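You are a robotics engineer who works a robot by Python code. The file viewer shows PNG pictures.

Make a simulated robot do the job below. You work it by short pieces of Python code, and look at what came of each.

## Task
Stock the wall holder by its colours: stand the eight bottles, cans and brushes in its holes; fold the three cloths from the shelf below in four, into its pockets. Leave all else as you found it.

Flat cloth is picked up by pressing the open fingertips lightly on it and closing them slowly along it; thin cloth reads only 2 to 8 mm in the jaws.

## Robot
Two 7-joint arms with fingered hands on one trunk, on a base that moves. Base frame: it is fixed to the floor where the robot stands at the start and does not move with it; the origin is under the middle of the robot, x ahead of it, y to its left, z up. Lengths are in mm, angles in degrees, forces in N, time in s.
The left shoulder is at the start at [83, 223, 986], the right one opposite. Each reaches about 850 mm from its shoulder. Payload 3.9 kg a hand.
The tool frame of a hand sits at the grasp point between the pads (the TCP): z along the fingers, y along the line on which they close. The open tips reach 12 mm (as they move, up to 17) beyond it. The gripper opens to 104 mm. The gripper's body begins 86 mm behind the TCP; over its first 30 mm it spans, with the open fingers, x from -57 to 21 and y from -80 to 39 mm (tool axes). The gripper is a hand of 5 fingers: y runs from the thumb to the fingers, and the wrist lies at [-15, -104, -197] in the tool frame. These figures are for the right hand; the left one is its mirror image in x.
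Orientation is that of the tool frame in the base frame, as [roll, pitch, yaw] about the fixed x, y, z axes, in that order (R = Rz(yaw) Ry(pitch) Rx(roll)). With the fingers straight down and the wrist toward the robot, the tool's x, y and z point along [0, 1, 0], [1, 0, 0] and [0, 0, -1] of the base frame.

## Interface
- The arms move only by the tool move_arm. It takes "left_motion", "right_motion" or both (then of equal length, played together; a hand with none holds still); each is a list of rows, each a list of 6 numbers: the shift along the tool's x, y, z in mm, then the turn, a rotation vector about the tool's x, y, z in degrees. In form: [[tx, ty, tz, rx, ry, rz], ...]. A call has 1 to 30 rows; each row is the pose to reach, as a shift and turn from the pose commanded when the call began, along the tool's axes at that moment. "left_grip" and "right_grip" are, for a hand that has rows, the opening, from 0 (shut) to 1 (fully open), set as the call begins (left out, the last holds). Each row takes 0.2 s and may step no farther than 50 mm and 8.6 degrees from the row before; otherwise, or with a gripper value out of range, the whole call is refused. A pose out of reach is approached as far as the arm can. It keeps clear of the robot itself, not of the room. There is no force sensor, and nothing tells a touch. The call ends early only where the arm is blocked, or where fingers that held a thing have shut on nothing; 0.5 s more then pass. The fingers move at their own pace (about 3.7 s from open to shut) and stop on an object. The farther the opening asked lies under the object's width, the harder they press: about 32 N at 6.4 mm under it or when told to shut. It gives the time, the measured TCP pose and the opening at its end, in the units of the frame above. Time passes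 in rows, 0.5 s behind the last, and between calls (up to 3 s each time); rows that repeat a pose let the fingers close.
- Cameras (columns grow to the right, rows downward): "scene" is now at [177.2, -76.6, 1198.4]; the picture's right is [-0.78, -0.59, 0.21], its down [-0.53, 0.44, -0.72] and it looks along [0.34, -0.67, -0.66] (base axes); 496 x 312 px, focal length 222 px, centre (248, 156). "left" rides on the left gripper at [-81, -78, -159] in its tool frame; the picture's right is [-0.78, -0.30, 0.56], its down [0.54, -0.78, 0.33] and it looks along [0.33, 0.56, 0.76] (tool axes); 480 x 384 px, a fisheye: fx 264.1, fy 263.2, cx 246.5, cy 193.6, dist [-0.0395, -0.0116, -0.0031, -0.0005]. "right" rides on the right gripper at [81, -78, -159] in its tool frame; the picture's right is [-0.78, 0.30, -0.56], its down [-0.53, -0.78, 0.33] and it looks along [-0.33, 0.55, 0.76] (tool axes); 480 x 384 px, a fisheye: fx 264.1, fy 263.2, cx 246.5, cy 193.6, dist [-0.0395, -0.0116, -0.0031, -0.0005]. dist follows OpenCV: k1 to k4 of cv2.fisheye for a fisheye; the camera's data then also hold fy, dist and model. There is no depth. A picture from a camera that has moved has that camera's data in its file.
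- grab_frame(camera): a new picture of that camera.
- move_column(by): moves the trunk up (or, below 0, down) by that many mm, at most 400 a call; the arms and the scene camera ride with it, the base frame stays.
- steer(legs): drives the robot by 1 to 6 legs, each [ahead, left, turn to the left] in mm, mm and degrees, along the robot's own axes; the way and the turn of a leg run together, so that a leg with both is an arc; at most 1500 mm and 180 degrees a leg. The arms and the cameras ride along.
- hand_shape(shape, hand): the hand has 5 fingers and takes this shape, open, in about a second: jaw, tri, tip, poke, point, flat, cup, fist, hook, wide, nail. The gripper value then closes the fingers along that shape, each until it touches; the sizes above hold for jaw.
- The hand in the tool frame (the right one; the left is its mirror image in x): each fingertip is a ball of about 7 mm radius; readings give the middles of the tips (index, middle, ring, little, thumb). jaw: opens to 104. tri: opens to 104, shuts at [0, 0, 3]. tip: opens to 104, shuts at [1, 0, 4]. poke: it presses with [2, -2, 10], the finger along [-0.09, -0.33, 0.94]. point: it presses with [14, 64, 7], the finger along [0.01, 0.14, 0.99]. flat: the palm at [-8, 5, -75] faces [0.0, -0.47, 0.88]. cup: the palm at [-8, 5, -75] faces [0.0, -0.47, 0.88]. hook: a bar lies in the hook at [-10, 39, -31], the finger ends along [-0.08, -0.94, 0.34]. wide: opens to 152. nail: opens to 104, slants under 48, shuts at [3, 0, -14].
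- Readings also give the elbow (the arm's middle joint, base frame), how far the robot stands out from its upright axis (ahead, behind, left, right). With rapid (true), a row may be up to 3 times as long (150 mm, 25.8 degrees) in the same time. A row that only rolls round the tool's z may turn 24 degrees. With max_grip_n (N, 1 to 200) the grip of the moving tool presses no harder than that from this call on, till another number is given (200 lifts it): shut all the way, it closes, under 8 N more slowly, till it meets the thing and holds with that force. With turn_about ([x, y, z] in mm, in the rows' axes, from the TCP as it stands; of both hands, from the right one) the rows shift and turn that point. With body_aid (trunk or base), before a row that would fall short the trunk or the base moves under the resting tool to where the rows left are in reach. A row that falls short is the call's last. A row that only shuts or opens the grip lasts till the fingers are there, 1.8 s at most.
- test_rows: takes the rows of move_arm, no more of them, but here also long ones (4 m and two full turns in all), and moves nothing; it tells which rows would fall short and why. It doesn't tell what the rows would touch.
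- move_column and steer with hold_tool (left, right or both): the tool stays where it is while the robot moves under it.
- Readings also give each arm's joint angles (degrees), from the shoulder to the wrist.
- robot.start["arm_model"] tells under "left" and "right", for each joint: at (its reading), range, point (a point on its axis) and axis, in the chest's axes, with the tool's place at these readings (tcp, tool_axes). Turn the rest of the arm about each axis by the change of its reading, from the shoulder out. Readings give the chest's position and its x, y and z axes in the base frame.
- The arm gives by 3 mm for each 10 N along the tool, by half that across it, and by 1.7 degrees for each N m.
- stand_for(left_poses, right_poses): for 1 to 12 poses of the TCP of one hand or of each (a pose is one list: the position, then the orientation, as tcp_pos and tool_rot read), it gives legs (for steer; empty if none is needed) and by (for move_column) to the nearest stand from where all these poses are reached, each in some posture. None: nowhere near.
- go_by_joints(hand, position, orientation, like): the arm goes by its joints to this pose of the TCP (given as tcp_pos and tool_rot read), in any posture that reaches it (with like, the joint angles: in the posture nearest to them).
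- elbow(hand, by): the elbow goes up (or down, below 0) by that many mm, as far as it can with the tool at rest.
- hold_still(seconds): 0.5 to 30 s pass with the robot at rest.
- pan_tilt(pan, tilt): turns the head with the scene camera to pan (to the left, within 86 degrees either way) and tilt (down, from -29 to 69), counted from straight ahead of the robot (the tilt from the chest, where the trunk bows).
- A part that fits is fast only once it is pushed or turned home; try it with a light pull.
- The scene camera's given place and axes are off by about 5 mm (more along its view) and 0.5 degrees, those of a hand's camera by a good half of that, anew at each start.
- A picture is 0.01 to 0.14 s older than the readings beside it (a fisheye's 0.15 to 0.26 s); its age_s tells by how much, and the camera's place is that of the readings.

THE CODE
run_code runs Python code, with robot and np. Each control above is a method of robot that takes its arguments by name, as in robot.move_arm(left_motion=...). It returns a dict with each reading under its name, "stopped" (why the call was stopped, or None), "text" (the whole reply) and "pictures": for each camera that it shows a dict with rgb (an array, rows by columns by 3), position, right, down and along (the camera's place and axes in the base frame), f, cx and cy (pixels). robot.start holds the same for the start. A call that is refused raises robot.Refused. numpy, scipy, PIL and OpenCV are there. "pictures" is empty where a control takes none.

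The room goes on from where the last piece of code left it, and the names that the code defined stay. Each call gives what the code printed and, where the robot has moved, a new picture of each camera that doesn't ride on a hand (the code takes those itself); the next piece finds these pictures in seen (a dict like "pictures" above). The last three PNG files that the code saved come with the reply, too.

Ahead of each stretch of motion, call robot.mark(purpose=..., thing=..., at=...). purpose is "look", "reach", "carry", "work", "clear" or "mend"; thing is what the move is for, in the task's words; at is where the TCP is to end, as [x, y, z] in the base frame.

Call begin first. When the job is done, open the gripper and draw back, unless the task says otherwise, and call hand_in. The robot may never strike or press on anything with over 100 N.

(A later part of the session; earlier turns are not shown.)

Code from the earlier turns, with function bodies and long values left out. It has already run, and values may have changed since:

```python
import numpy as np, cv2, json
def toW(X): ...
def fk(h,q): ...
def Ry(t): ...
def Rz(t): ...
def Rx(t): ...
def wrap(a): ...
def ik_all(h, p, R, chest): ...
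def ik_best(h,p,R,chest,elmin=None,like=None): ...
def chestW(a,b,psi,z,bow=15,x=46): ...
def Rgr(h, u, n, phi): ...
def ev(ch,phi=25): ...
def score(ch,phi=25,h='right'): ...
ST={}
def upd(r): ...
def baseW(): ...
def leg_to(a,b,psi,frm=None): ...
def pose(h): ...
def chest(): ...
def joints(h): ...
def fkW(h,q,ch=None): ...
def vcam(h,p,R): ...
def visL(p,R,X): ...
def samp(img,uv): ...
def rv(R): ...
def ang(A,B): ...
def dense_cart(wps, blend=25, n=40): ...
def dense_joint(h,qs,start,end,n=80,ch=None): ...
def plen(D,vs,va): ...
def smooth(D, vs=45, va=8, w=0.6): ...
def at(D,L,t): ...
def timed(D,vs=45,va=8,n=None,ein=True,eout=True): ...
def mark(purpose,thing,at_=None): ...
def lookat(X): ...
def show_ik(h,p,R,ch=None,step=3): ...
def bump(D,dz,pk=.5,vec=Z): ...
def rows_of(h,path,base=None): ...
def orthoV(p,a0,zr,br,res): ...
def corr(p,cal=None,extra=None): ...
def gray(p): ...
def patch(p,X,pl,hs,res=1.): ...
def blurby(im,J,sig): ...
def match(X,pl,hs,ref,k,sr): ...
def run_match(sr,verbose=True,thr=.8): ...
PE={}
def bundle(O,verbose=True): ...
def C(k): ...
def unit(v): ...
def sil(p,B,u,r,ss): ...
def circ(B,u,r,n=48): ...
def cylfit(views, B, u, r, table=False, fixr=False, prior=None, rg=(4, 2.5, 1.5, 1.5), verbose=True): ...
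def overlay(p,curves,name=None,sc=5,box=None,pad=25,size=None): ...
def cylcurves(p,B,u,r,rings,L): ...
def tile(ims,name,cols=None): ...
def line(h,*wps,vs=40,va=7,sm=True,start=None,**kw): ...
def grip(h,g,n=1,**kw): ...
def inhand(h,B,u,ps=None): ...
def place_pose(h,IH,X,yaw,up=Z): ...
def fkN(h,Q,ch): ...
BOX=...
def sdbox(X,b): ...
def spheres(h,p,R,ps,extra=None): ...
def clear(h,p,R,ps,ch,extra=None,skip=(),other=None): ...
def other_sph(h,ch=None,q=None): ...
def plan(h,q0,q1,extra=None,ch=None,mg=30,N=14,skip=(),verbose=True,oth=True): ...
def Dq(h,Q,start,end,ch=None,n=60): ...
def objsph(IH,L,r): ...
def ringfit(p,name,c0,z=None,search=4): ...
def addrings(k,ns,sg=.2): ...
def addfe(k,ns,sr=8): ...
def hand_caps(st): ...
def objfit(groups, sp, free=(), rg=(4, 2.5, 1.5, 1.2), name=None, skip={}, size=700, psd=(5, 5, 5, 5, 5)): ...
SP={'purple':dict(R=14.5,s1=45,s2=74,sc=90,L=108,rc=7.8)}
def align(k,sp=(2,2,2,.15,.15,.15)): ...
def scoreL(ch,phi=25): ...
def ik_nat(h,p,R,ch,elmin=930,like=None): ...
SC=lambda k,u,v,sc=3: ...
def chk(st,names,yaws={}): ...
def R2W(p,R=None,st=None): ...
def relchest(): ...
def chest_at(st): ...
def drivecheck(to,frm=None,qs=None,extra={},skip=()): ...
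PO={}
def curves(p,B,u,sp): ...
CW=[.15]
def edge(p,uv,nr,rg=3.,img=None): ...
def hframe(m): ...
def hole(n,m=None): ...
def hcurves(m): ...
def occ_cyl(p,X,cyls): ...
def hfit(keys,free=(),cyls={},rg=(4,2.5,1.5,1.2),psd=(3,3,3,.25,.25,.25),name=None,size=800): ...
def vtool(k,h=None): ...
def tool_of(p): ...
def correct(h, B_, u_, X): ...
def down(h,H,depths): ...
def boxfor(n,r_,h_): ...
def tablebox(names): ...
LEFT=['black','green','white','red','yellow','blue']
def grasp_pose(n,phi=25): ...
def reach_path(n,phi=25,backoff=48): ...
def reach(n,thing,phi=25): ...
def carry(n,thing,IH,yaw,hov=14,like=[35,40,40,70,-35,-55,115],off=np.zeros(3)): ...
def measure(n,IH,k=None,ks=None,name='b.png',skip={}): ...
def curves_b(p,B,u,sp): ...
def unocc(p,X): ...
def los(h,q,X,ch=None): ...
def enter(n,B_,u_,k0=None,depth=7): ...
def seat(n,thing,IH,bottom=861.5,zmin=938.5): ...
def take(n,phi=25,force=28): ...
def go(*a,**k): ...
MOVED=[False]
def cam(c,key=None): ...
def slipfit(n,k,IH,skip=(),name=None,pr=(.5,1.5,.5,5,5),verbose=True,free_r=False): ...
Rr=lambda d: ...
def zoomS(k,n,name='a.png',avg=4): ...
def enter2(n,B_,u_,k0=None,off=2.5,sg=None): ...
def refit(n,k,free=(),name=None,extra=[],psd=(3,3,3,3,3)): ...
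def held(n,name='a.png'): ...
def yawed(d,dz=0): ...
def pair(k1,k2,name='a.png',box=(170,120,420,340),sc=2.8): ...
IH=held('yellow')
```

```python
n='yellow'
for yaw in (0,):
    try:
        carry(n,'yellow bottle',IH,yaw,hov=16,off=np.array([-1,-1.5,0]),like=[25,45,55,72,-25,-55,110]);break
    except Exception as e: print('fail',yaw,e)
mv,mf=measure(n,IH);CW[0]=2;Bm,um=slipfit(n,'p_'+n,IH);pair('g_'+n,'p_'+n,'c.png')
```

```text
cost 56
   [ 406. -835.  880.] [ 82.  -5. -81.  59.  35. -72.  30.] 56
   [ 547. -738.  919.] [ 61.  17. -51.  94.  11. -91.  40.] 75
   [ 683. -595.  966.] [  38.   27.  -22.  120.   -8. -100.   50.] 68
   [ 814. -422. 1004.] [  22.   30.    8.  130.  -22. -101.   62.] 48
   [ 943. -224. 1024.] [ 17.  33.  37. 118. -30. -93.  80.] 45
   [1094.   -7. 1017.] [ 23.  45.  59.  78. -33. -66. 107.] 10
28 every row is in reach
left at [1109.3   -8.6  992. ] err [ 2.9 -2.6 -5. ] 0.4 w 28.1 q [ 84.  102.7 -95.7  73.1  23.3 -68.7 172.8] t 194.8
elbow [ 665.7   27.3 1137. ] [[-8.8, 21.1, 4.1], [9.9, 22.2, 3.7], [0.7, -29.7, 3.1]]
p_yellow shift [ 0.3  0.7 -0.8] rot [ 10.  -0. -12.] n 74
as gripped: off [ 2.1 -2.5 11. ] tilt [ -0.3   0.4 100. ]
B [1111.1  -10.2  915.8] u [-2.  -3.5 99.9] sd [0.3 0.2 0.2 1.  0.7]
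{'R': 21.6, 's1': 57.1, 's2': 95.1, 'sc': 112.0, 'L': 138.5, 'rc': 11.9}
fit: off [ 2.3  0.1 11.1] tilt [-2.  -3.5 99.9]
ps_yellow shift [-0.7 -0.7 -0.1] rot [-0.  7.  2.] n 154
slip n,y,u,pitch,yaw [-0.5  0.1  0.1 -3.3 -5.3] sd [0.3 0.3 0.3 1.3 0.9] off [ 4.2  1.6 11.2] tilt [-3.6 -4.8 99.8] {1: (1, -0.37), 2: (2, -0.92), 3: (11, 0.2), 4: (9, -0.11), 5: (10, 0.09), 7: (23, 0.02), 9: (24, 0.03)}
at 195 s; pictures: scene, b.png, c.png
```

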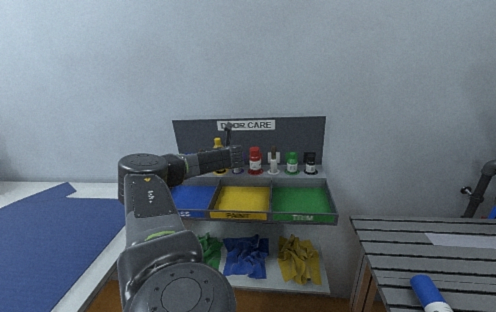

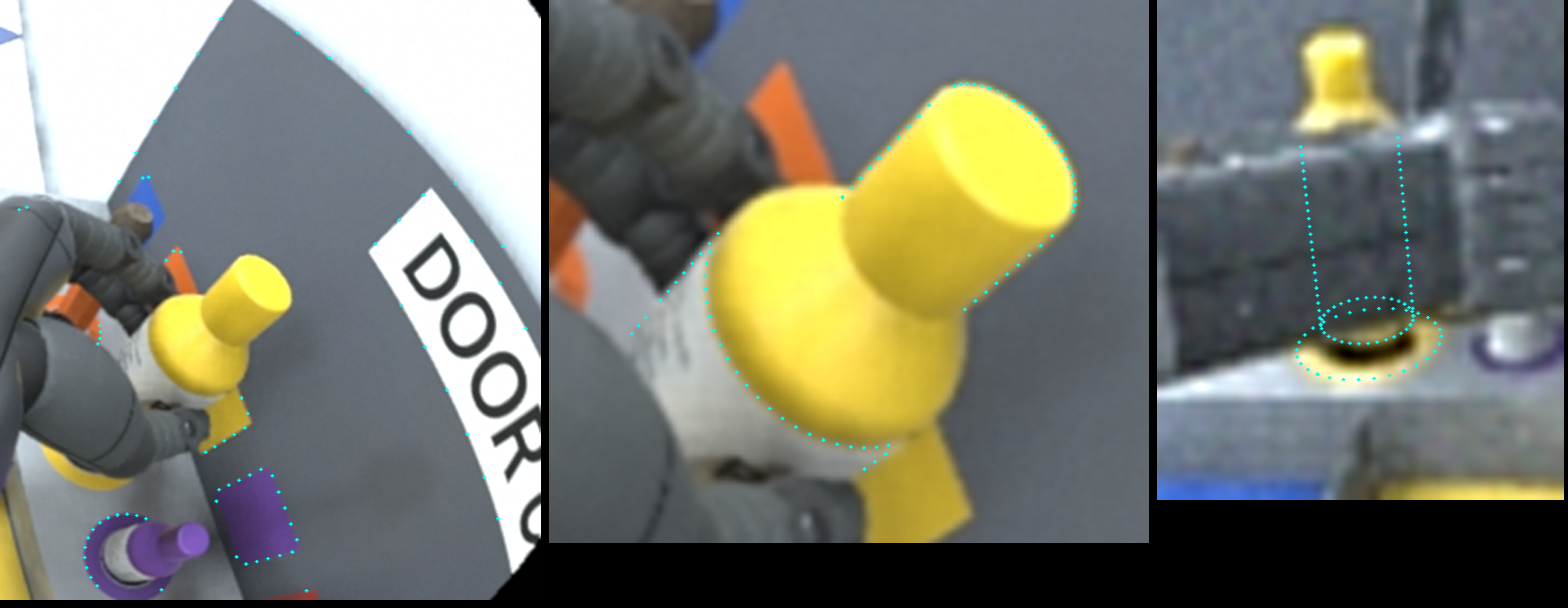

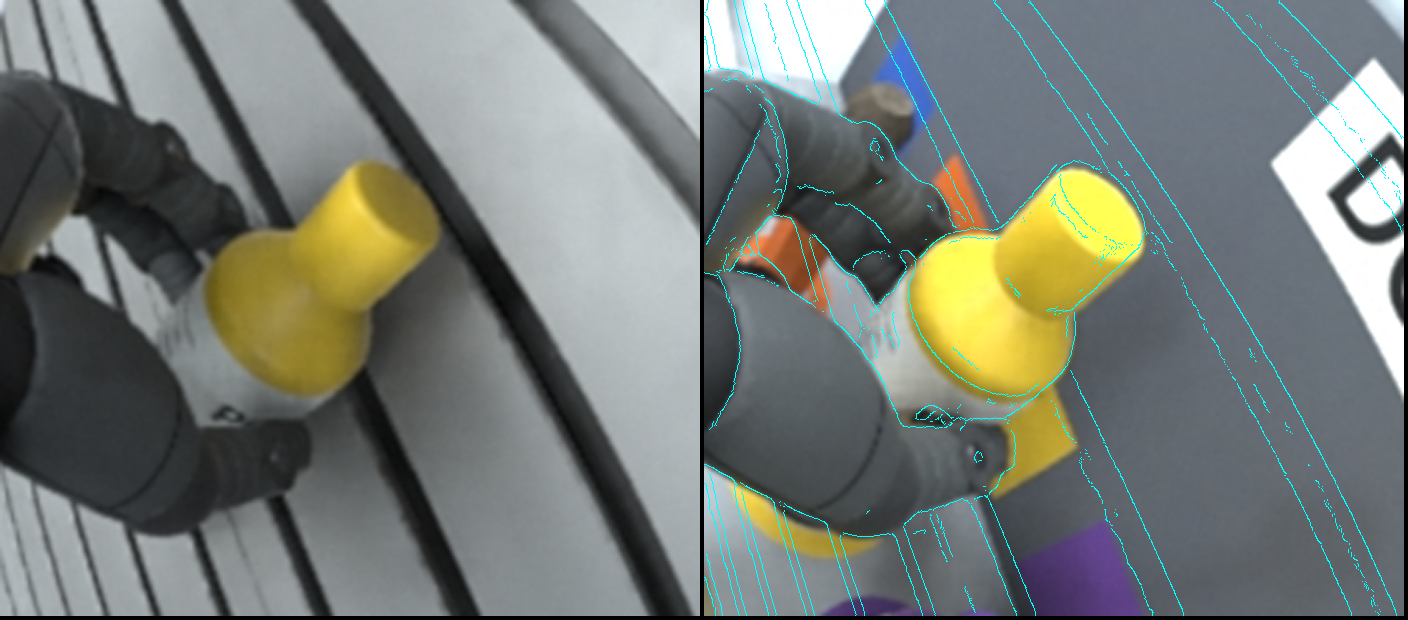

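```python
print([(j['at'],j['range']) for j in robot.start['arm_model']['left']['joints']] if 'joints' in robot.start['arm_model']['left'] else robot.start['arm_model']['left'])
Bt=(Bm+mf[0])/2; ut=unit(um+mf[1])
H=correct('left',Bt,ut,hole(n))
print(robot.test_rows(left_motion=rows_of('left',[(H[0]+[0,0,4],H[1]),(H[0]+[0,0,-6],H[1]),(H[0]+[0,0,-42],H[1])]))['text'])
print('now');show_ik('left',*pose('left'),chest())
print('H');show_ik('left',*H,chest())
```

```text
{'at': [137.26, 11.09, -81.14, 90.37, 85.46, -97.95, 78.72], 'range': [[-66.0, 170.0], [-23.0, 147.0], [-147.0, 147.0], [2.0, 144.0], [-164.0, 164.0], [-115.0, 115.0], [-172.0, 172.0]], 'point': [[39.0, 155.5, 0.1], [39.1, 225.1, 0.0], [104.5, 244.1, 70.9], [257.4, 269.0, 241.1], [271.7, 178.8, 278.9], [273.9, -20.7, 328.5], [317.2, -20.8, 294.6]], 'axis': [[-0.0005, -1.0, 0.002], [-0.7351, 0.0017, 0.6779], [-0.6654, -0.1934, -0.721], [0.7463, -0.1527, -0.6478], [-0.0108, 0.9704, -0.2412], [-0.6043, -0.1985, -0.7716], [-0.7875, 0.0019, 0.6163]], 'slides': [False, False, False, False, False, False, False], 'tcp': [425.7, -36.2, 164.9], 'tool_axes': [[-0.0004, 1.0, -0.0036], [0.9661, 0.0013, 0.258], [0.258, -0.0033, -0.9661]]}
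every row is in reach
left fingertips at the last pose, as now bent (base frame): [[1054.0, -367.0, 944.0], [1046.0, -364.0, 927.0], [973.0, -364.0, 945.0], [962.0, -362.0, 938.0], [1031.0, -413.0, 938.0]]
now
    [ 147.   54.  129.   74.   61.  -36. -143.] [ 700. -144. 1265.] 18
    [ 134.   48.  124.   74.   66.  -26. -133.] [ 704. -197. 1253.] 23
    [ 121.   42.  118.   74.   69.  -15. -121.] [ 705. -244. 1226.] 29
    [109.  38. 112.  74.  52.  -5. -89.] [ 703. -279. 1185.] 35
    [ 97.  35. 104.  74. -62.  -7.  39.] [ 699. -301. 1136.] 43
    [ 85.  33.  96.  74. -69. -18.  60.] [ 693. -306. 1083.] 51
    [ 72.  32.  88.  74. -65. -28.  72.] [ 685. -295. 1030.] 55
    [ 60.  33.  80.  74. -59. -38.  81.] [ 677. -268.  984.] 56
    [ 48.  36.  72.  74. -52. -47.  91.] [ 668. -228.  949.] 59
    [ 36.  40.  65.  74. -44. -55. 100.] [ 661. -178.  928.] 60
    [ 23.  45.  59.  74. -35. -63. 110.] [ 655. -125.  923.] 52
    [ 11.  51.  53.  74. -25. -68. 121.] [652. -72. 935.] 47
    [ -3.  57.  50.  74. -15. -72. 132.] [651. -26. 963.] 40
    [-19.  64.  49.  74.  -4. -74. 144.] [ 653.   10. 1003.] 28
    [-40.  70.  53.  74.   7. -74. 155.] [ 657.   32. 1053.] 17
    [ 162.   60.  131.   74.   54.  -45. -152.] [ 695.  -91. 1261.] 8
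    [ 147.   54.  129.   74. -119.   36.   37.] [ 700. -144. 1265.] 18
    [ 134.   48.  124.   74. -114.   26.   47.] [ 704. -197. 1253.] 23
    [ 121.   42.  118.   74. -111.   15.   59.] [ 705. -244. 1226.] 29
    [ 109.   38.  112.   74. -128.    5.   91.] [ 703. -279. 1185.] 35
    [  93.   34.  101.   74.  113.   11. -131.] [ 697. -305. 1118.] 41
    [  81.   32.   93.   74.  112.   21. -116.] [ 690. -304. 1065.] 52
    [  68.   33.   85.   74.  117.   31. -105.] [ 682. -288. 1014.] 47
    [ 56.  34.  77.  74. 123.  41. -96.] [ 674. -256.  971.] 41
    [ 44.  37.  70.  74. 131.  50. -86.] [ 666. -212.  940.] 33
    [ 31.  41.  63.  74. 139.  58. -77.] [ 659. -161.  925.] 25
    [ 19.  47.  57.  74. 148.  65. -66.] [ 654. -107.  926.] 16
    [  6.  53.  52.  74. 158.  70. -55.] [651. -56. 943.] 6
    [ 152.   56.  130.   74. -122.   39.   34.] [ 699. -126. 1266.] 17
    [ -42.  130.  -54.   74.   65.  -29. -137.] [ 703. -180. 1259.] 17
    [ -54.  136.  -60.   74.   69.  -19. -126.] [ 705. -229. 1237.] 11
    [ 155.  114. -130.   74.   -1.  -74.  147.] [ 654.   19. 1019.] 15
    [ 131.  108. -123.   74.   10.  -73.  159.] [ 659.   35. 1070.] 13
    [   7.  111.  -52.   74.   43.  -56. -165.] [ 685.  -27. 1229.] 7
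    [ -13.  117.  -49.   74.   51.  -48. -155.] [ 692.  -74. 1255.] 17
    [ -28.  124.  -50.   74.   58.  -39. -146.] [ 699. -126. 1266.] 23
    [ -42.  130.  -54.   74. -115.   29.   43.] [ 703. -180. 1259.] 17
    [ -54.  136.  -60.   74. -111.   19.   54.] [ 705. -229. 1237.] 11
    [  79.  103.  -93.   74. -156.   69.   -6.] [ 668.   31. 1142.] 8
    [  36.  105.  -65.   74. -146.   63.    5.] [ 676.    9. 1190.] 18
    [   7.  111.  -52.   74. -137.   56.   15.] [ 685.  -27. 1229.] 27
    [ -13.  117.  -49.   74. -129.   48.   25.] [ 692.  -74. 1255.] 30
    [ -28.  124.  -50.   74. -122.   39.   34.] [ 699. -126. 1266.] 23
H
    [ 147.   54.  128.   73.   63.  -33. -144.] [ 701. -141. 1263.] 19
    [ 134.   48.  124.   73.   68.  -23. -134.] [ 705. -193. 1251.] 23
    [ 121.   43.  118.   73.   70.  -12. -121.] [ 706. -239. 1224.] 29
    [109.  39. 112.  73.  24.  -3. -61.] [ 705. -275. 1184.] 35
    [ 97.  35. 104.  73. -68. -10.  46.] [ 701. -297. 1135.] 43
    [ 84.  34.  96.  73. -69. -20.  61.] [ 695. -302. 1082.] 51
    [ 72.  33.  88.  73. -64. -31.  72.] [ 687. -291. 1030.] 56
    [ 60.  34.  80.  73. -58. -40.  81.] [ 678. -264.  984.] 57
    [ 47.  37.  73.  73. -50. -49.  90.] [ 669. -224.  949.] 60
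    [ 35.  40.  66.  73. -42. -57. 100.] [ 662. -175.  929.] 58
    [ 23.  45.  59.  73. -32. -64. 110.] [ 655. -122.  924.] 51
    [ 10.  51.  54.  73. -23. -69. 121.] [651. -70. 936.] 46
    [ -4.  57.  50.  73. -12. -72. 132.] [650. -24. 963.] 40
    [-20.  64.  50.  73.  -1. -74. 143.] [ 651.   11. 1003.] 29
    [-40.  70.  54.  73.  10. -73. 155.] [ 656.   33. 1052.] 17
    [ 162.   61.  131.   73.   56.  -42. -153.] [ 695.  -88. 1258.] 8
    [ 147.   54.  128.   73. -117.   33.   36.] [ 701. -141. 1263.] 19
    [ 134.   48.  124.   73. -112.   23.   46.] [ 705. -193. 1251.] 23
    [ 121.   43.  118.   73. -110.   12.   59.] [ 706. -239. 1224.] 29
    [ 109.   39.  112.   73. -156.    3.  119.] [ 705. -275. 1184.] 8
    [  93.   35.  102.   73.  110.   13. -128.] [ 699. -300. 1117.] 44
    [  80.   33.   94.   73.  112.   24. -115.] [ 692. -300. 1064.] 52
    [  68.   33.   86.   73.  118.   34. -105.] [ 684. -283. 1014.] 46
    [ 56.  35.  78.  73. 125.  43. -96.] [ 675. -252.  971.] 39
    [ 43.  38.  70.  73. 133.  52. -87.] [ 667. -209.  941.] 31
    [ 31.  42.  63.  73. 141.  60. -77.] [ 659. -158.  925.] 23
    [ 19.  47.  57.  73. 151.  66. -67.] [ 654. -105.  926.] 13
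    [ 162.   61.  131.   73. -124.   42.   27.] [ 695.  -88. 1258.] 8
    [ -33.  126.  -52.   73.   63.  -33. -144.] [ 701. -141. 1263.] 21
    [ -46.  132.  -56.   73.   68.  -23. -134.] [ 705. -193. 1251.] 15
    [ -59.  137.  -62.   73.   70.  -12. -121.] [ 706. -239. 1224.] 7
    [ 154.  114. -130.   73.    2.  -74.  147.] [ 653.   20. 1019.] 16
    [ 131.  108. -123.   73.   13.  -72.  159.] [ 657.   37. 1070.] 13
    [   8.  110.  -53.   73.   45.  -54. -166.] [ 684.  -25. 1227.] 6
    [ -12.  117.  -49.   73.   53.  -45. -157.] [ 692.  -71. 1253.] 15
    [ -28.  123.  -51.   73.   61.  -36. -147.] [ 699. -123. 1263.] 24
    [ -42.  130.  -54.   73. -113.   26.   42.] [ 704. -176. 1257.] 17
    [ -55.  135.  -60.   73. -110.   16.   54.] [ 706. -225. 1234.] 11
    [  95.  104. -103.   73. -156.   69.  -10.] [ 664.   36. 1123.] 8
    [  51.  104.  -75.   73. -147.   63.    1.] [ 673.   20. 1173.] 17
    [  17.  108.  -57.   73. -137.   56.   11.] [ 681.  -12. 1216.] 27
    [  -6.  115.  -50.   73. -129.   48.   20.] [ 690.  -55. 1246.] 32
    [ -23.  121.  -50.   73. -122.   39.   30.] [ 697. -106. 1262.] 26
at 195 s; pictures: scene
```

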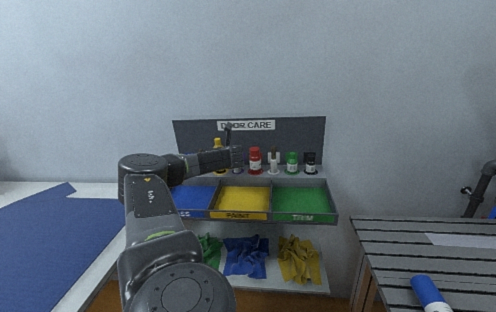

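```python
IHt=inhand('left',Bt,ut,vtool('p_'+n))
r=upd(robot.elbow(hand='left',by=-85));MOVED[0]=True;print(ST['stopped'],pose('left')[0],joints('left'),toW(ST['left_elbow']))
cam('scene','ps_'+n);cam('left','q_'+n);PE['q_'+n]=PE['p_'+n].copy()
mv,mf=measure(n,IHt,k='q_'+n);CW[0]=2;Bm,um=slipfit(n,'q_'+n,IH,name='a.png');Bm2,um2=slipfit(n,'q_'+n,IHt);pair('p_'+n,'q_'+n,'c.png')
```

```text
None [1109.2   -8.1  991.3] [ 142.6  109.9 -127.6   73.1    5.8  -73.4  153.8] [ 655.7   25.8 1049. ]
q_yellow shift [-0.  -0.7  0.2] rot [ 13.   6. -16.] n 75
as gripped: off [ 3.  -0.  11.6] tilt [-2.7 -4.2 99.9]
B [1112.8  -11.8  917.1] u [-3.6 -2.5 99.9] sd [0.3 0.2 0.2 0.9 0.7]
{'R': 21.6, 's1': 57.1, 's2': 95.1, 'sc': 112.0, 'L': 138.5, 'rc': 11.9}
fit: off [ 3.9 -1.4 12.4] tilt [-3.6 -2.5 99.9]
ps_yellow shift [-0.2 -0.5 -0.4] rot [-0.  8.  1.] n 170
slip n,y,u,pitch,yaw [-0.4 -0.3  0.5 -2.6 -2.1] sd [0.3 0.3 0.3 1.3 0.9] off [ 3.4 -2.  12. ] tilt [-2.8 -1.7 99.9] {1: (3, 0.55), 2: (3, -0.76), 3: (10, 0.29), 4: (9, -0.19), 5: (10, 0.13), 7: (23, 0.03), 9: (24, -0.02)}
slip n,y,u,pitch,yaw [ 0.1 -0.2  0.4  0.7  2.9] sd [0.3 0.3 0.2 1.3 0.9] off [ 2.5 -2.4 12. ] tilt [ -2.   -1.3 100. ] {1: (3, 0.19), 2: (3, -0.75), 3: (10, 0.14), 4: (9, -0.2), 5: (10, 0.16), 7: (23, 0.07), 9: (24, 0.02)}
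at 197 s; pictures: scene, b.png, a.png, c.png
```

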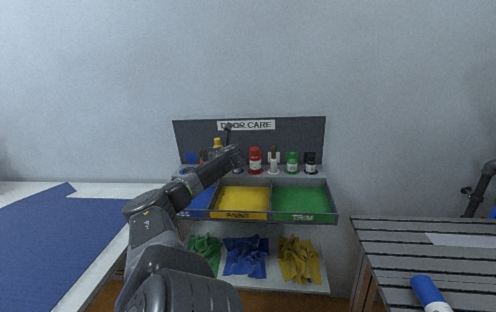

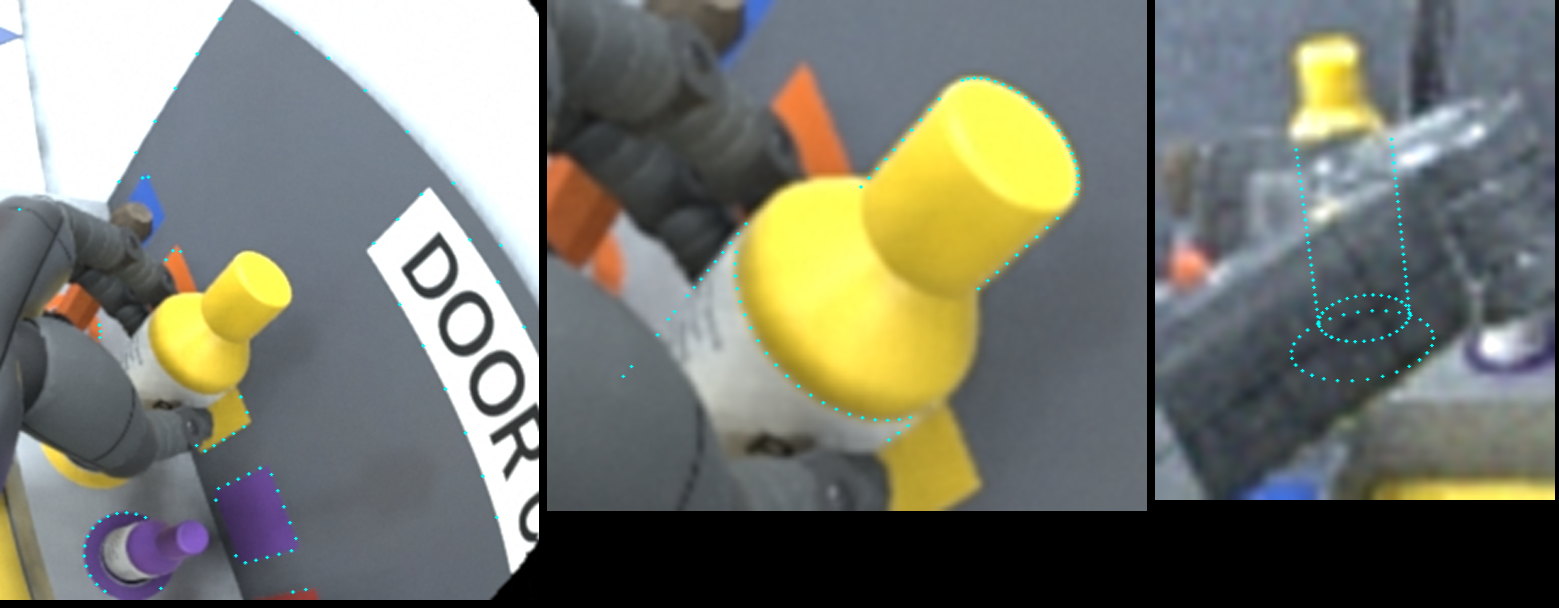

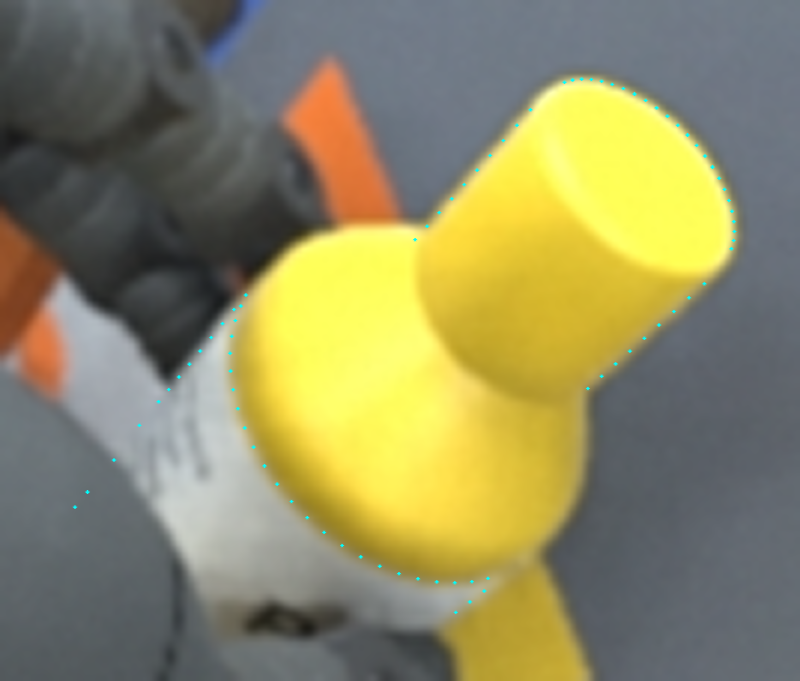

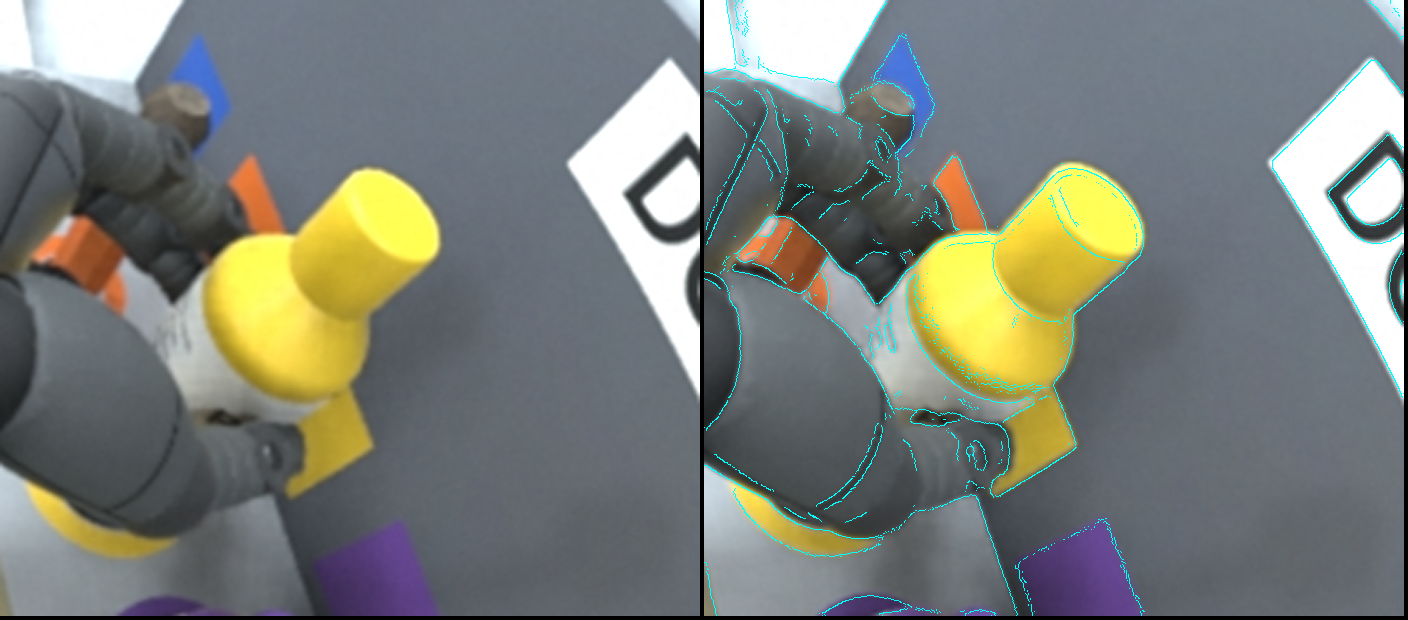

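```python
Bt=(Bm+mf[0]+Bm2)/3+np.array([-.6,-.3,0]); ut=unit(um+mf[1]+um2);print(Bt-hole(n),ut*100)
IH=inhand('left',Bt,ut,vtool('q_'+n))
mark('carry','yellow bottle',pose('left')[0]-[3,-2,53])
Be,ue=enter2(n,Bt,ut,k0='q_'+n,off=2.5)
```

```text
[ 2.7 -2.2 12.2] [-2.8 -1.8 99.9]
left at [1108.7   -4.8  972.7] err [ 0.5 -1.3 -0.5] 0.3 w 28.6 q [ 142.6  110.2 -129.2   71.9    7.7  -72.2  154.7] t 198.9
[[-7.1, 20.7, 3.6], [9.2, 21.9, 3.0], [0.0, -30.1, 3.0]]
e_yellow shift [-0.6  1.4  0.7] rot [-10.  15. -32.] n 92
slip n,y,u,pitch,yaw [ 0.1 -0.1 -0.3  3.   4.1] sd [0.3 0.3 0.2 1.2 1. ] off [-2.1 -2.8 -6.2] tilt [ 2.6  4.9 99.8] {1: (2, 0.29), 2: (4, -0.65), 3: (12, 0.12), 4: (9, -0.14), 5: (9, 0.14), 7: (23, 0.07), 9: (24, 0.08)}
at 199 s; pictures: scene, a.png
```

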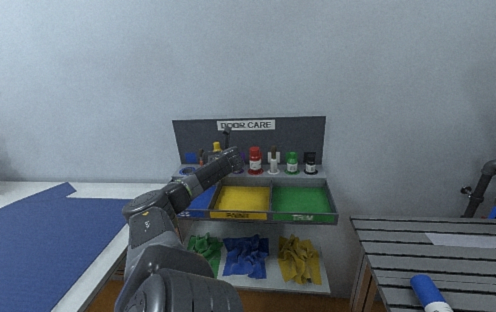

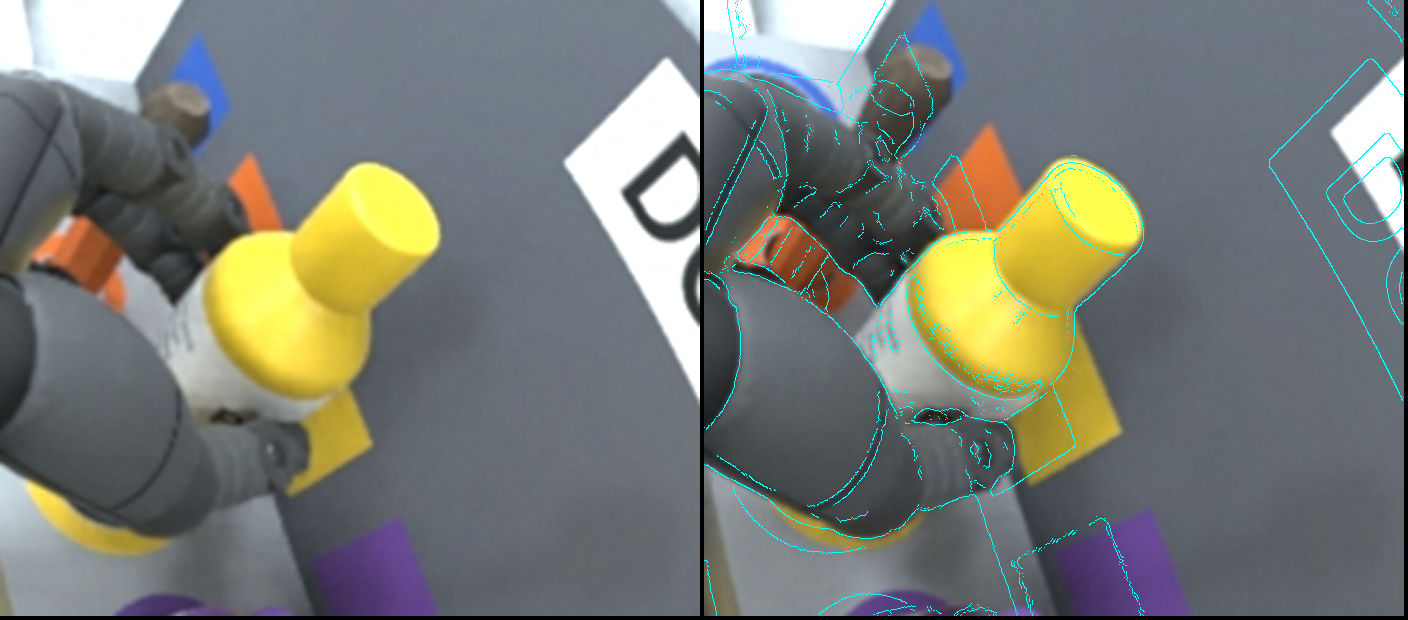

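```python
seat(n,'yellow bottle',IH,bottom=863.5);pair('e_'+n,'d_'+n,'a.png');pair('d_'+n,'o_'+n,'b.png')
```

```text
tcp z 939.062785828067 bottom 863.5
left at [1108.6   -4.4  938.5] err [ 0.3 -0.6 -0.6] 0.2 w 27.8 q [ 144.9  110.8 -136.3   69.8    6.7  -69.5  159.6] t 200.4
left w 61.9 [[-10.0, 35.1, 4.7], [9.7, 37.0, 5.1], [0.0, -38.8, 2.7]] t 202.2
at 202 s; pictures: scene, a.png, b.png
```

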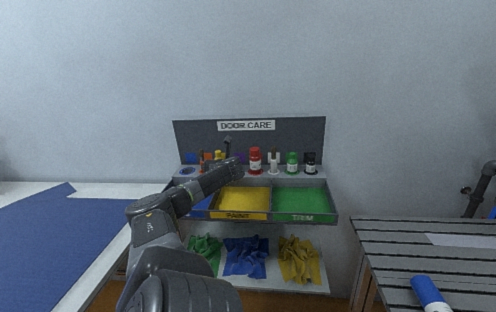

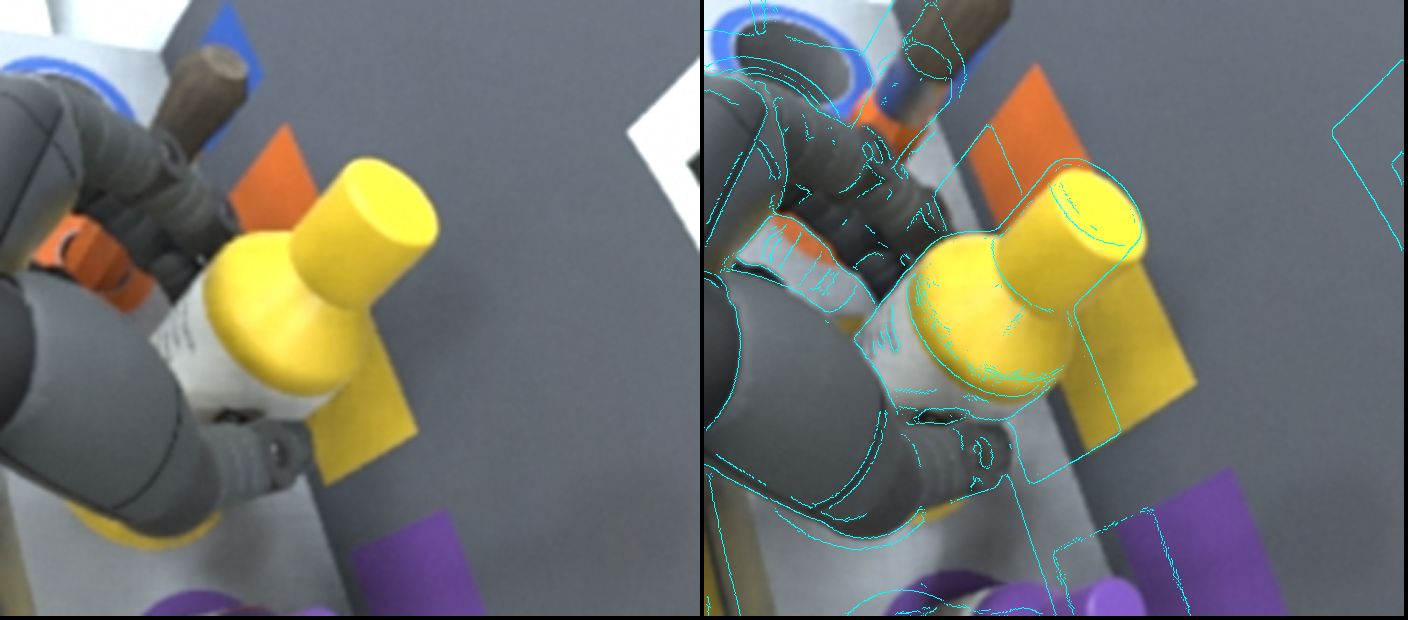

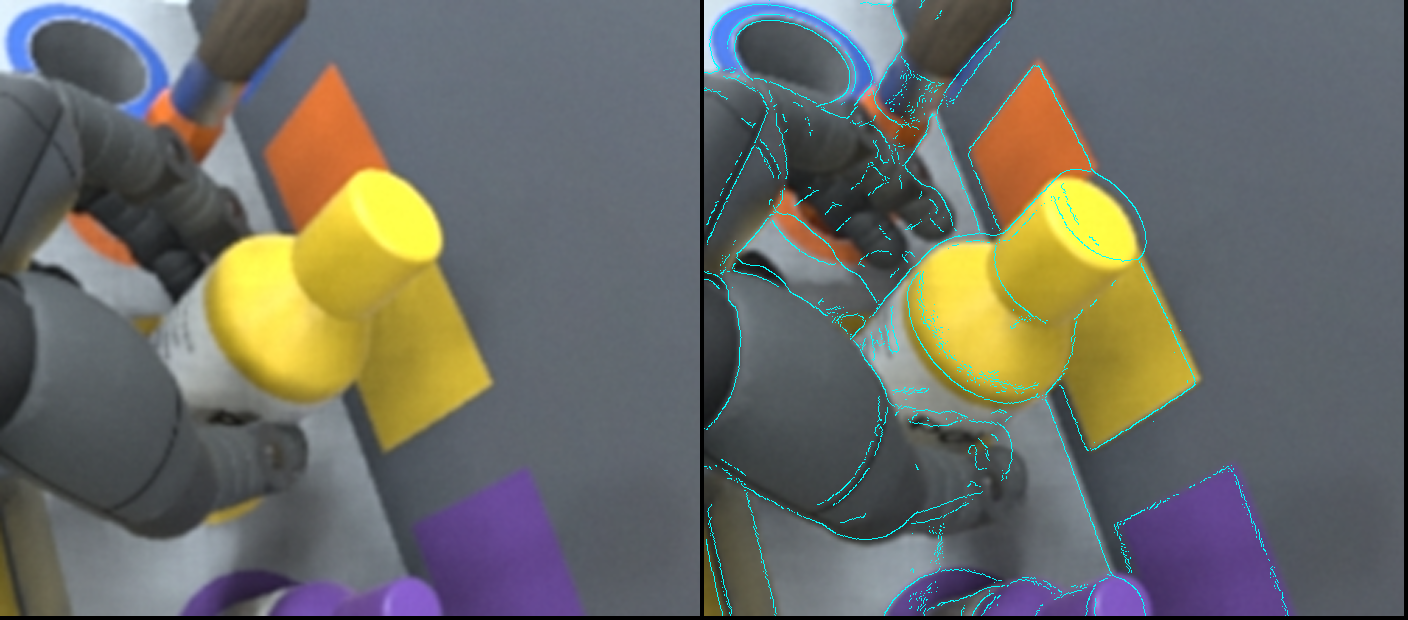

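```python
print(BOX, LEFT, PO['blue'],SP['blue'])
pl,G=reach_path('blue',25)
for p,R in pl: print(p.round(),R[:,2].round(2),R[:,1].round(2))
print(robot.test_rows(left_motion=rows_of('left',(pl+[G])[-30:] if len(pl)<30 else (pl+[G])[::-2][::-1]))['text'])
```

```text
{'slot': [(225, 985), (-2500, -515), (0, 800)], 'holder': [(858, 1200), (-445, 200), (835, 895)], 'step': [(1062, 1200), (-445, 200), (835, 905)], 'wall': [(1170, 2000), (-3000, 3000), (0, 3000)], 'white': [(np.float64(1096.0466563720993), np.float64(1119.6466563720992)), (np.float64(-249.7912720496862), np.float64(-226.19127204968618)), (900, np.float64(1021.3774336717022))], 'shelf': [(828, 1200), (-440, 200), (540, 560)], 'cart': [(-700, 25), (-2500, -550), (0, 930)], 'door': [(650, 1100), (-2500, -1020), (0, 1800)], 'purple': [(1092, 1124), (-101, -69), (900, 970)], 'orange': [(np.float64(1096.7003325547512), np.float64(1121.7003325547512)), (np.float64(52.97928184496608), np.float64(77.97928184496608)), (900, 1007.7)], 'black': [(np.float64(1089.5960844217527), np.float64(1124.7435521397936)), (np.float64(-407.3002828560327), np.float64(-372.15281513799187)), (900, np.float64(977.2657263980994))], 'green': [(np.float64(1087.6411799585699), np.float64(1127.3752946943027)), (np.float64(-333.7259678912157), np.float64(-293.99185315548283)), (900, np.float64(987.2193953167633))], 'red': [(np.float64(1085.8635038265486), np.float64(1130.5066470089757)), (np.float64(-184.44520516723662), np.float64(-139.8020619848096)), (900, np.float64(1007.6999079453205))], 't_blue': [(np.float64(543.2439012824572), np.float64(705.2916825169809)), (np.float64(-631.3346377292718), np.float64(-578.8589312251212)), (790, np.float64(847.7757065041505))], 'yellow': [(np.float64(1087.291674340177), np.float64(1130.4321526779995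)), (np.float64(-31.958595797608208), np.float64(11.181882540214215)), (900, np.float64(998.1894986735982))]} ['blue'] (array([ 705.3, -605.1,  823. ]), array([-1., -0., -0.])) {'R': np.float64(24.237853252075297), 's1': np.float64(69.61549374703569), 's2': np.float64(110.84997103896004), 'sc': 134, 'L': np.float64(162.04778123452374), 'rc': np.float64(13.047243919701648)}
[1093.   -4.  947.] [ 0.9 -0.  -0.5] [ 0.  1. -0.]
[1062.  -10.  962.] [ 0.9 -0.  -0.5] [ 0.  1. -0.]
[1037.  -40.  968.] [ 0.8 -0.1 -0.5] [0.1 1.  0.1]
[1019.  -69.  970.] [ 0.8 -0.1 -0.6] [0.2 1.  0.1]
[1003.  -99.  973.] [ 0.8 -0.1 -0.6] [0.3 0.9 0.2]
[ 988. -128.  975.] [ 0.7 -0.2 -0.7] [0.4 0.9 0.3]
[ 973. -157.  977.] [ 0.7 -0.2 -0.7] [0.5 0.8 0.3]
[ 959. -186.  978.] [ 0.7 -0.2 -0.7] [0.6 0.7 0.4]
[ 944. -214.  979.] [ 0.6 -0.2 -0.8] [0.7 0.6 0.4]
[ 929. -243.  979.] [ 0.6 -0.2 -0.8] [0.8 0.5 0.4]
[ 913. -271.  978.] [ 0.5 -0.2 -0.8] [0.8 0.3 0.5]
[ 897. -298.  977.] [ 0.5 -0.2 -0.8] [0.9 0.2 0.5]
[ 881. -325.  974.] [ 0.5 -0.2 -0.9] [0.9 0.1 0.5]
[ 863. -352.  970.] [ 0.5 -0.1 -0.9] [ 0.9 -0.1  0.5]
[ 845. -378.  966.] [ 0.4 -0.1 -0.9] [ 0.9 -0.2  0.4]
[ 827. -404.  960.] [ 0.4 -0.1 -0.9] [ 0.8 -0.3  0.4]
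[ 807. -429.  954.] [ 0.4 -0.1 -0.9] [ 0.8 -0.5  0.4]
[ 787. -454.  947.] [ 0.4 -0.1 -0.9] [ 0.7 -0.6  0.3]
[ 765. -478.  939.] [ 0.4 -0.  -0.9] [ 0.6 -0.7  0.3]
[ 743. -502.  930.] [ 0.4 -0.  -0.9] [ 0.6 -0.8  0.2]
[ 719. -525.  921.] [ 0.4  0.  -0.9] [ 0.4 -0.9  0.2]
[ 695. -548.  911.] [ 0.4  0.  -0.9] [ 0.3 -0.9  0.1]
[ 669. -571.  900.] [ 0.4  0.  -0.9] [ 0.2 -1.   0.1]
[ 648. -589.  891.] [ 0.4  0.  -0.9] [ 0.1 -1.   0. ]
[ 634. -601.  884.] [ 0.4  0.  -0.9] [ 0. -1.  0.]
[ 628. -606.  882.] [ 0.4  0.  -0.9] [ 0. -1. -0.]
every row is in reach
left fingertips at the last pose, as now bent (base frame): [[365.0, -816.0, 818.0], [380.0, -822.0, 826.0], [385.0, -778.0, 887.0], [393.0, -779.0, 899.0], [397.0, -749.0, 823.0]]
at 202 s; pictures: scene
```

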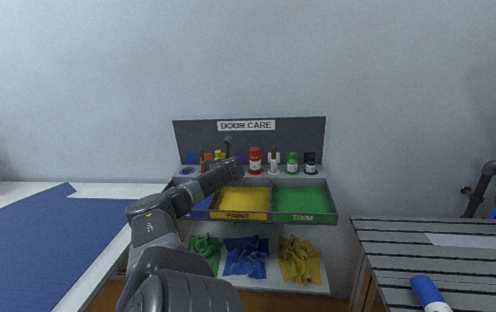

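```python
BOX['wtable']=[(405,1170),(255,2500),(0,800)]
n='blue';reach('blue','blue bottle')
PO['blue'],SP['blue']=refit('blue','h_blue',('R','s1','s2','L','rc'),'a.png',psd=(3,3,1,3,3))
```

```text
26 every row is in reach
left at [ 629.3 -605.9  880.6] err [ 1.4 -0.4 -1. ] 0.2 w 73.8 q [ 111.2   46.9 -123.6  113.8   43.8  -56.7   52.4] t 208.7
B [ 701.9 -605.4  822.3] u [-100.     0.5    0.2] sd [0.2 0.4 0.5 0.2 0.3]
{'R': 24.0, 's1': 66.4, 's2': 107.3, 'sc': 134.0, 'L': 157.2, 'rc': 13.0}
at 209 s; pictures: scene, a.png
```

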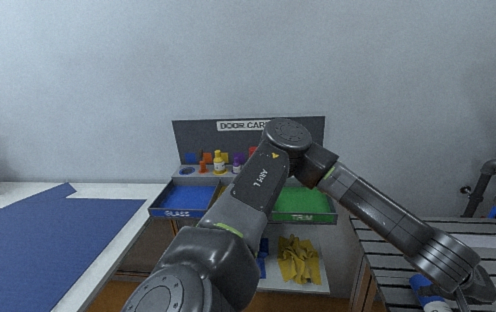

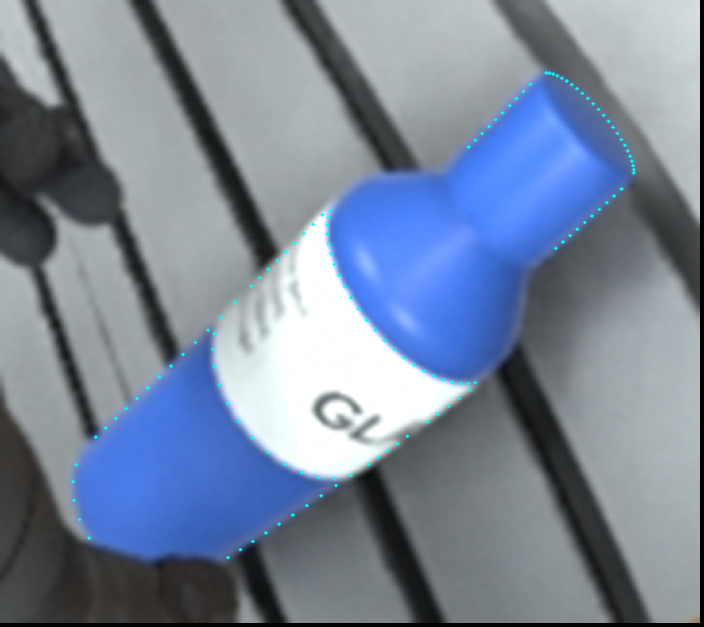

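```python
take('blue',force=200); IH=held('blue')
for yaw in (-25,-10,5,15):
    H1=place_pose('left',IH,hole(n)+[0,0,16],yaw);print('yaw',yaw,H1[0])
    r=ik_all('left',H1[0],H1[1],chest())
    if r is None: print('none');continue
    Q,el,mg=r;k=(mg>0)&(np.abs(Q[:,4])<90)&(Q[:,6]>0)
    for q,e,m in list(zip(Q[k],el[k],mg[k]))[::3]: print('   ',q.round(),e.round(),round(m))
```

```text
left at [ 624.9 -607.1  826.6] err [ 0.4 -0.6  0.2] 0.4 w 73.8 q [ 103.1   45.3 -124.3  111.2   34.1  -54.5   58.4] t 210.1
left w 30.7 [[-10.1, 21.9, 3.9], [9.5, 22.0, 4.6], [0.2, -33.5, 3.3]] t 212.7
B [ 701.1 -604.7  820.8] u [-100.     0.7   -0. ] sd [0.2 0.2 0.3 0.1 0.1]
{'R': 23.8, 's1': 66.4, 's2': 107.3, 'sc': 134.0, 'L': 157.0, 'rc': 12.9}
B [ 700.7 -601.7  823.5] u [-100.     1.6    0.4] sd [0.1 0.1 0.1 0.2 0.2]
{'R': 23.8, 's1': 66.4, 's2': 107.3, 'sc': 134.0, 'L': 157.0, 'rc': 12.9}
in hand [68.5 -5.3 34.7] [-90.6  -1.4 -42.2]
yaw -25 [1109.9  148.2  997.3]
    [ 75.  67. 107.  53. -19. -45.   1.] [ 723. -115. 1089.] 40
    [ 57.  65. 107.  53. -11. -48.  12.] [ 715. -109. 1052.] 40
    [ 40.  63. 106.  53.  -2. -48.  23.] [ 702.  -94. 1019.] 41
    [ 24.  61. 103.  53.   7. -48.  34.] [685. -70. 994.] 44
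    [  9.  59. 100.  53.  15. -47.  45.] [665. -41. 979.] 47
    [ -5.  58.  96.  53.  23. -44.  57.] [646.  -8. 976.] 51
    [-20.  57.  92.  53.  31. -40.  68.] [627.  25. 985.] 46
    [-34.  57.  88.  53.  38. -35.  79.] [ 612.   54. 1005.] 32
    [-49.  58.  84.  53.  44. -30.  90.] [ 602.   77. 1034.] 17
    [-63.  59.  80.  53.  49. -24. 103.] [ 598.   92. 1069.] 3
    [160. 123. -88.  53.  31. -40.  68.] [627.  25. 985.] 10
    [146. 123. -92.  53.  38. -35.  79.] [ 612.   54. 1005.] 24
    [131. 122. -96.  53.  44. -30.  90.] [ 602.   77. 1034.] 25
    [ 117.  121. -100.   53.   49.  -24.  103.] [ 598.   92. 1069.] 26
    [ 102.  120. -103.   53.   50.  -17.  119.] [ 600.   97. 1107.] 27
    [  86.  118. -106.   53.   44.  -11.  142.] [ 608.   91. 1144.] 29
yaw -10 [1108.1  148.1  997.3]
    [ 91.  60. 103.  60. -29. -28.   4.] [ 729. -162. 1117.] 44
    [ 74.  58. 101.  60. -28. -33.  20.] [ 724. -164. 1073.] 46
    [ 58.  57.  99.  60. -25. -37.  35.] [ 714. -152. 1031.] 48
    [ 43.  55.  96.  60. -20. -41.  49.] [ 699. -130.  997.] 51
    [ 28.  55.  93.  60. -15. -43.  62.] [681. -98. 972.] 54
    [ 13.  55.  89.  60.  -9. -45.  75.] [662. -61. 959.] 58
    [ -2.  55.  86.  60.  -2. -46.  88.] [643. -21. 960.] 58
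    [-18.  56.  82.  60.   4. -46. 101.] [626.  17. 975.] 48
    [-33.  57.  80.  60.  10. -45. 114.] [ 614.   50. 1001.] 33
    [-49.  59.  78.  60.  16. -43. 127.] [ 607.   75. 1037.] 17
    [167. 124. -97.  60.   2. -46.  97.] [631.   5. 968.] 3
    [152. 123. -99.  60.   8. -45. 110.] [618.  40. 991.] 18
    [ 136.  122. -102.   60.   14.  -43.  123.] [ 609.   68. 1024.] 25
    [ 119.  120. -103.   60.   20.  -41.  136.] [ 605.   85. 1065.] 27
    [ 102.  118. -103.   60.   24.  -37.  150.] [ 608.   90. 1108.] 22
    [  83.  116. -102.   60.   28.  -33.  165.] [ 617.   83. 1151.] 7
yaw 5 [1106.4  147.5  997.3]
    [106.  57. 106.  59. -48.  -4.  12.] [ 728. -178. 1157.] 41
    [ 91.  55. 102.  59. -67. -12.  47.] [ 728. -192. 1116.] 45
    [ 77.  53.  98.  59. -64. -21.  60.] [ 723. -192. 1073.] 49
    [ 63.  52.  94.  59. -58. -29.  71.] [ 714. -180. 1033.] 53
    [ 49.  52.  89.  59. -51. -36.  81.] [ 701. -157.  999.] 57
    [ 35.  53.  84.  59. -43. -43.  90.] [ 687. -124.  974.] 57
    [ 20.  54.  80.  59. -35. -49. 100.] [672. -86. 962.] 57
    [  6.  56.  76.  59. -25. -54. 111.] [657. -45. 963.] 57
    [ -9.  58.  72.  59. -16. -57. 121.] [645.  -6. 977.] 51
    [-25.  61.  70.  59.  -6. -59. 132.] [ 636.   27. 1003.] 40
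    [-43.  64.  70.  59.   4. -59. 142.] [ 631.   52. 1038.] 23
    [-62.  67.  72.  59.  14. -58. 153.] [ 631.   65. 1079.] 4
    [ 155.  119. -110.   59.   -6.  -59.  132.] [ 636.   27. 1003.] 15
    [ 137.  116. -110.   59.    4.  -59.  142.] [ 631.   52. 1038.] 30
    [ 118.  113. -108.   59.   14.  -58.  153.] [ 631.   65. 1079.] 19
    [  96.  111. -104.   59.   23.  -55.  164.] [ 636.   65. 1122.] 8
yaw 15 [1105.4  146.8  997.3]
    [ 65.  52.  91.  54. -88. -31. 103.] [ 715. -186. 1039.] 52
    [ 52.  52.  84.  54. -74. -39. 105.] [ 706. -164. 1008.] 52
    [ 39.  53.  79.  54. -62. -47. 110.] [ 694. -134.  986.] 52
    [ 26.  55.  73.  54. -50. -54. 116.] [683. -99. 975.] 52
    [ 13.  58.  68.  54. -38. -60. 123.] [672. -61. 976.] 49
    [ -1.  61.  64.  54. -26. -64. 131.] [663. -25. 989.] 41
    [-17.  65.  62.  54. -13. -67. 140.] [ 657.    5. 1012.] 32
    [-34.  69.  61.  54.  -1. -68. 149.] [ 654.   27. 1044.] 23
    [-55.  72.  65.  54.  12. -67. 158.] [ 654.   39. 1081.] 11
    [137.  63. 118.  54. -83.  26.  16.] [ 716. -121. 1213.] 29
    [122.  60. 114.  54. -61.  18.   9.] [ 723. -153. 1193.] 33
    [ 163.  115. -118.   54.  -13.  -67.  140.] [ 657.    5. 1012.] 7
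    [ 146.  111. -119.   54.   -1.  -68.  149.] [ 654.   27. 1044.] 23
    [ 125.  108. -115.   54.   12.  -67.  158.] [ 654.   39. 1081.] 14
    [  99.  105. -106.   54.   24.  -65.  167.] [ 659.   40. 1120.] 5
    [-43. 117. -62.  54. -83.  26.  16.] [ 716. -121. 1213.] 23
    [-58. 120. -66.  54. -61.  18.   9.] [ 723. -153. 1193.] 8
at 213 s; pictures: scene, a.png
```

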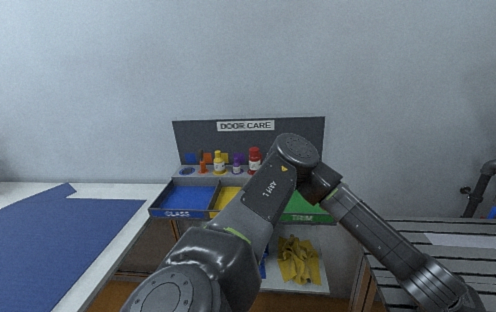

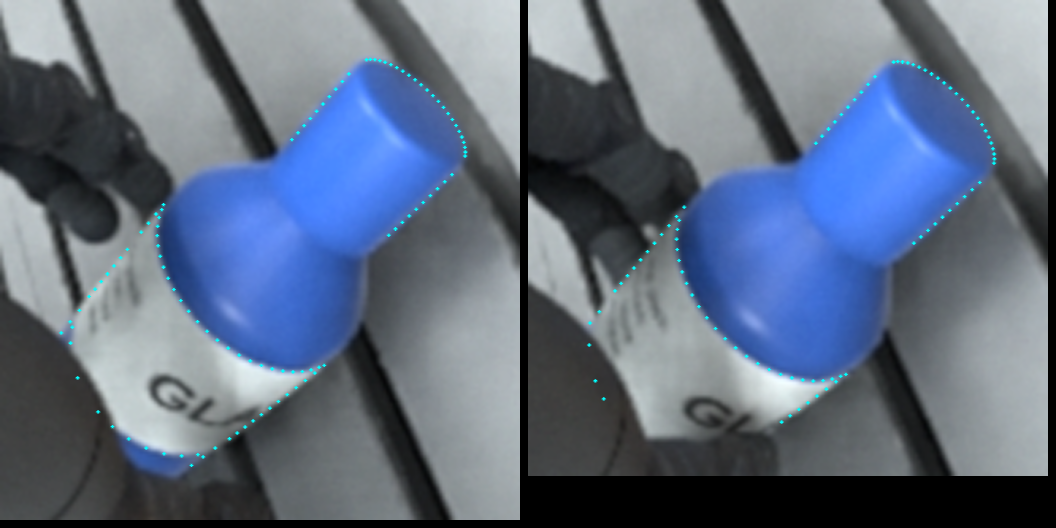

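```python
carry(n,'blue bottle',IH,-20,hov=15,off=np.array([-1,-1.5,0]),like=[102,120,-103,55,40,-25,128])
mv,mf=measure(n,IH);CW[0]=2;Bm,um=slipfit(n,'p_'+n,IH);pair('g_'+n,'p_'+n,'c.png')
```

```text
Traceback (most recent call last):
  File "code99", line 1, in <module>
    carry(n,'blue bottle',IH,-20,hov=15,off=np.array([-1,-1.5,0]),like=[102,120,-103,55,40,-25,128])
    ~~~~~^^^^^^^^^^^^^^^^^^^^^^^^^^^^^^^^^^^^^^^^^^^^^^^^^^^^^^^^^^^^^^^^^^^^^^^^^^^^^^^^^^^^^^^^^^^
  File "code59", line 10, in carry
    ql=ik_best('left',*lift,ch,like=joints('left'))[0];qh=ik_nat('left',*pre,ch,elmin=915,like=np.array(like))[0]
                                                          ~~~~~~~~~~~~~~~~~~~~~~~~~~~~~~~~~~~~~~~~~~~~~~~~~~~~^^^
TypeError: 'NoneType' object is not subscriptable
at 213 s; pictures: none, as the robot has not moved
```

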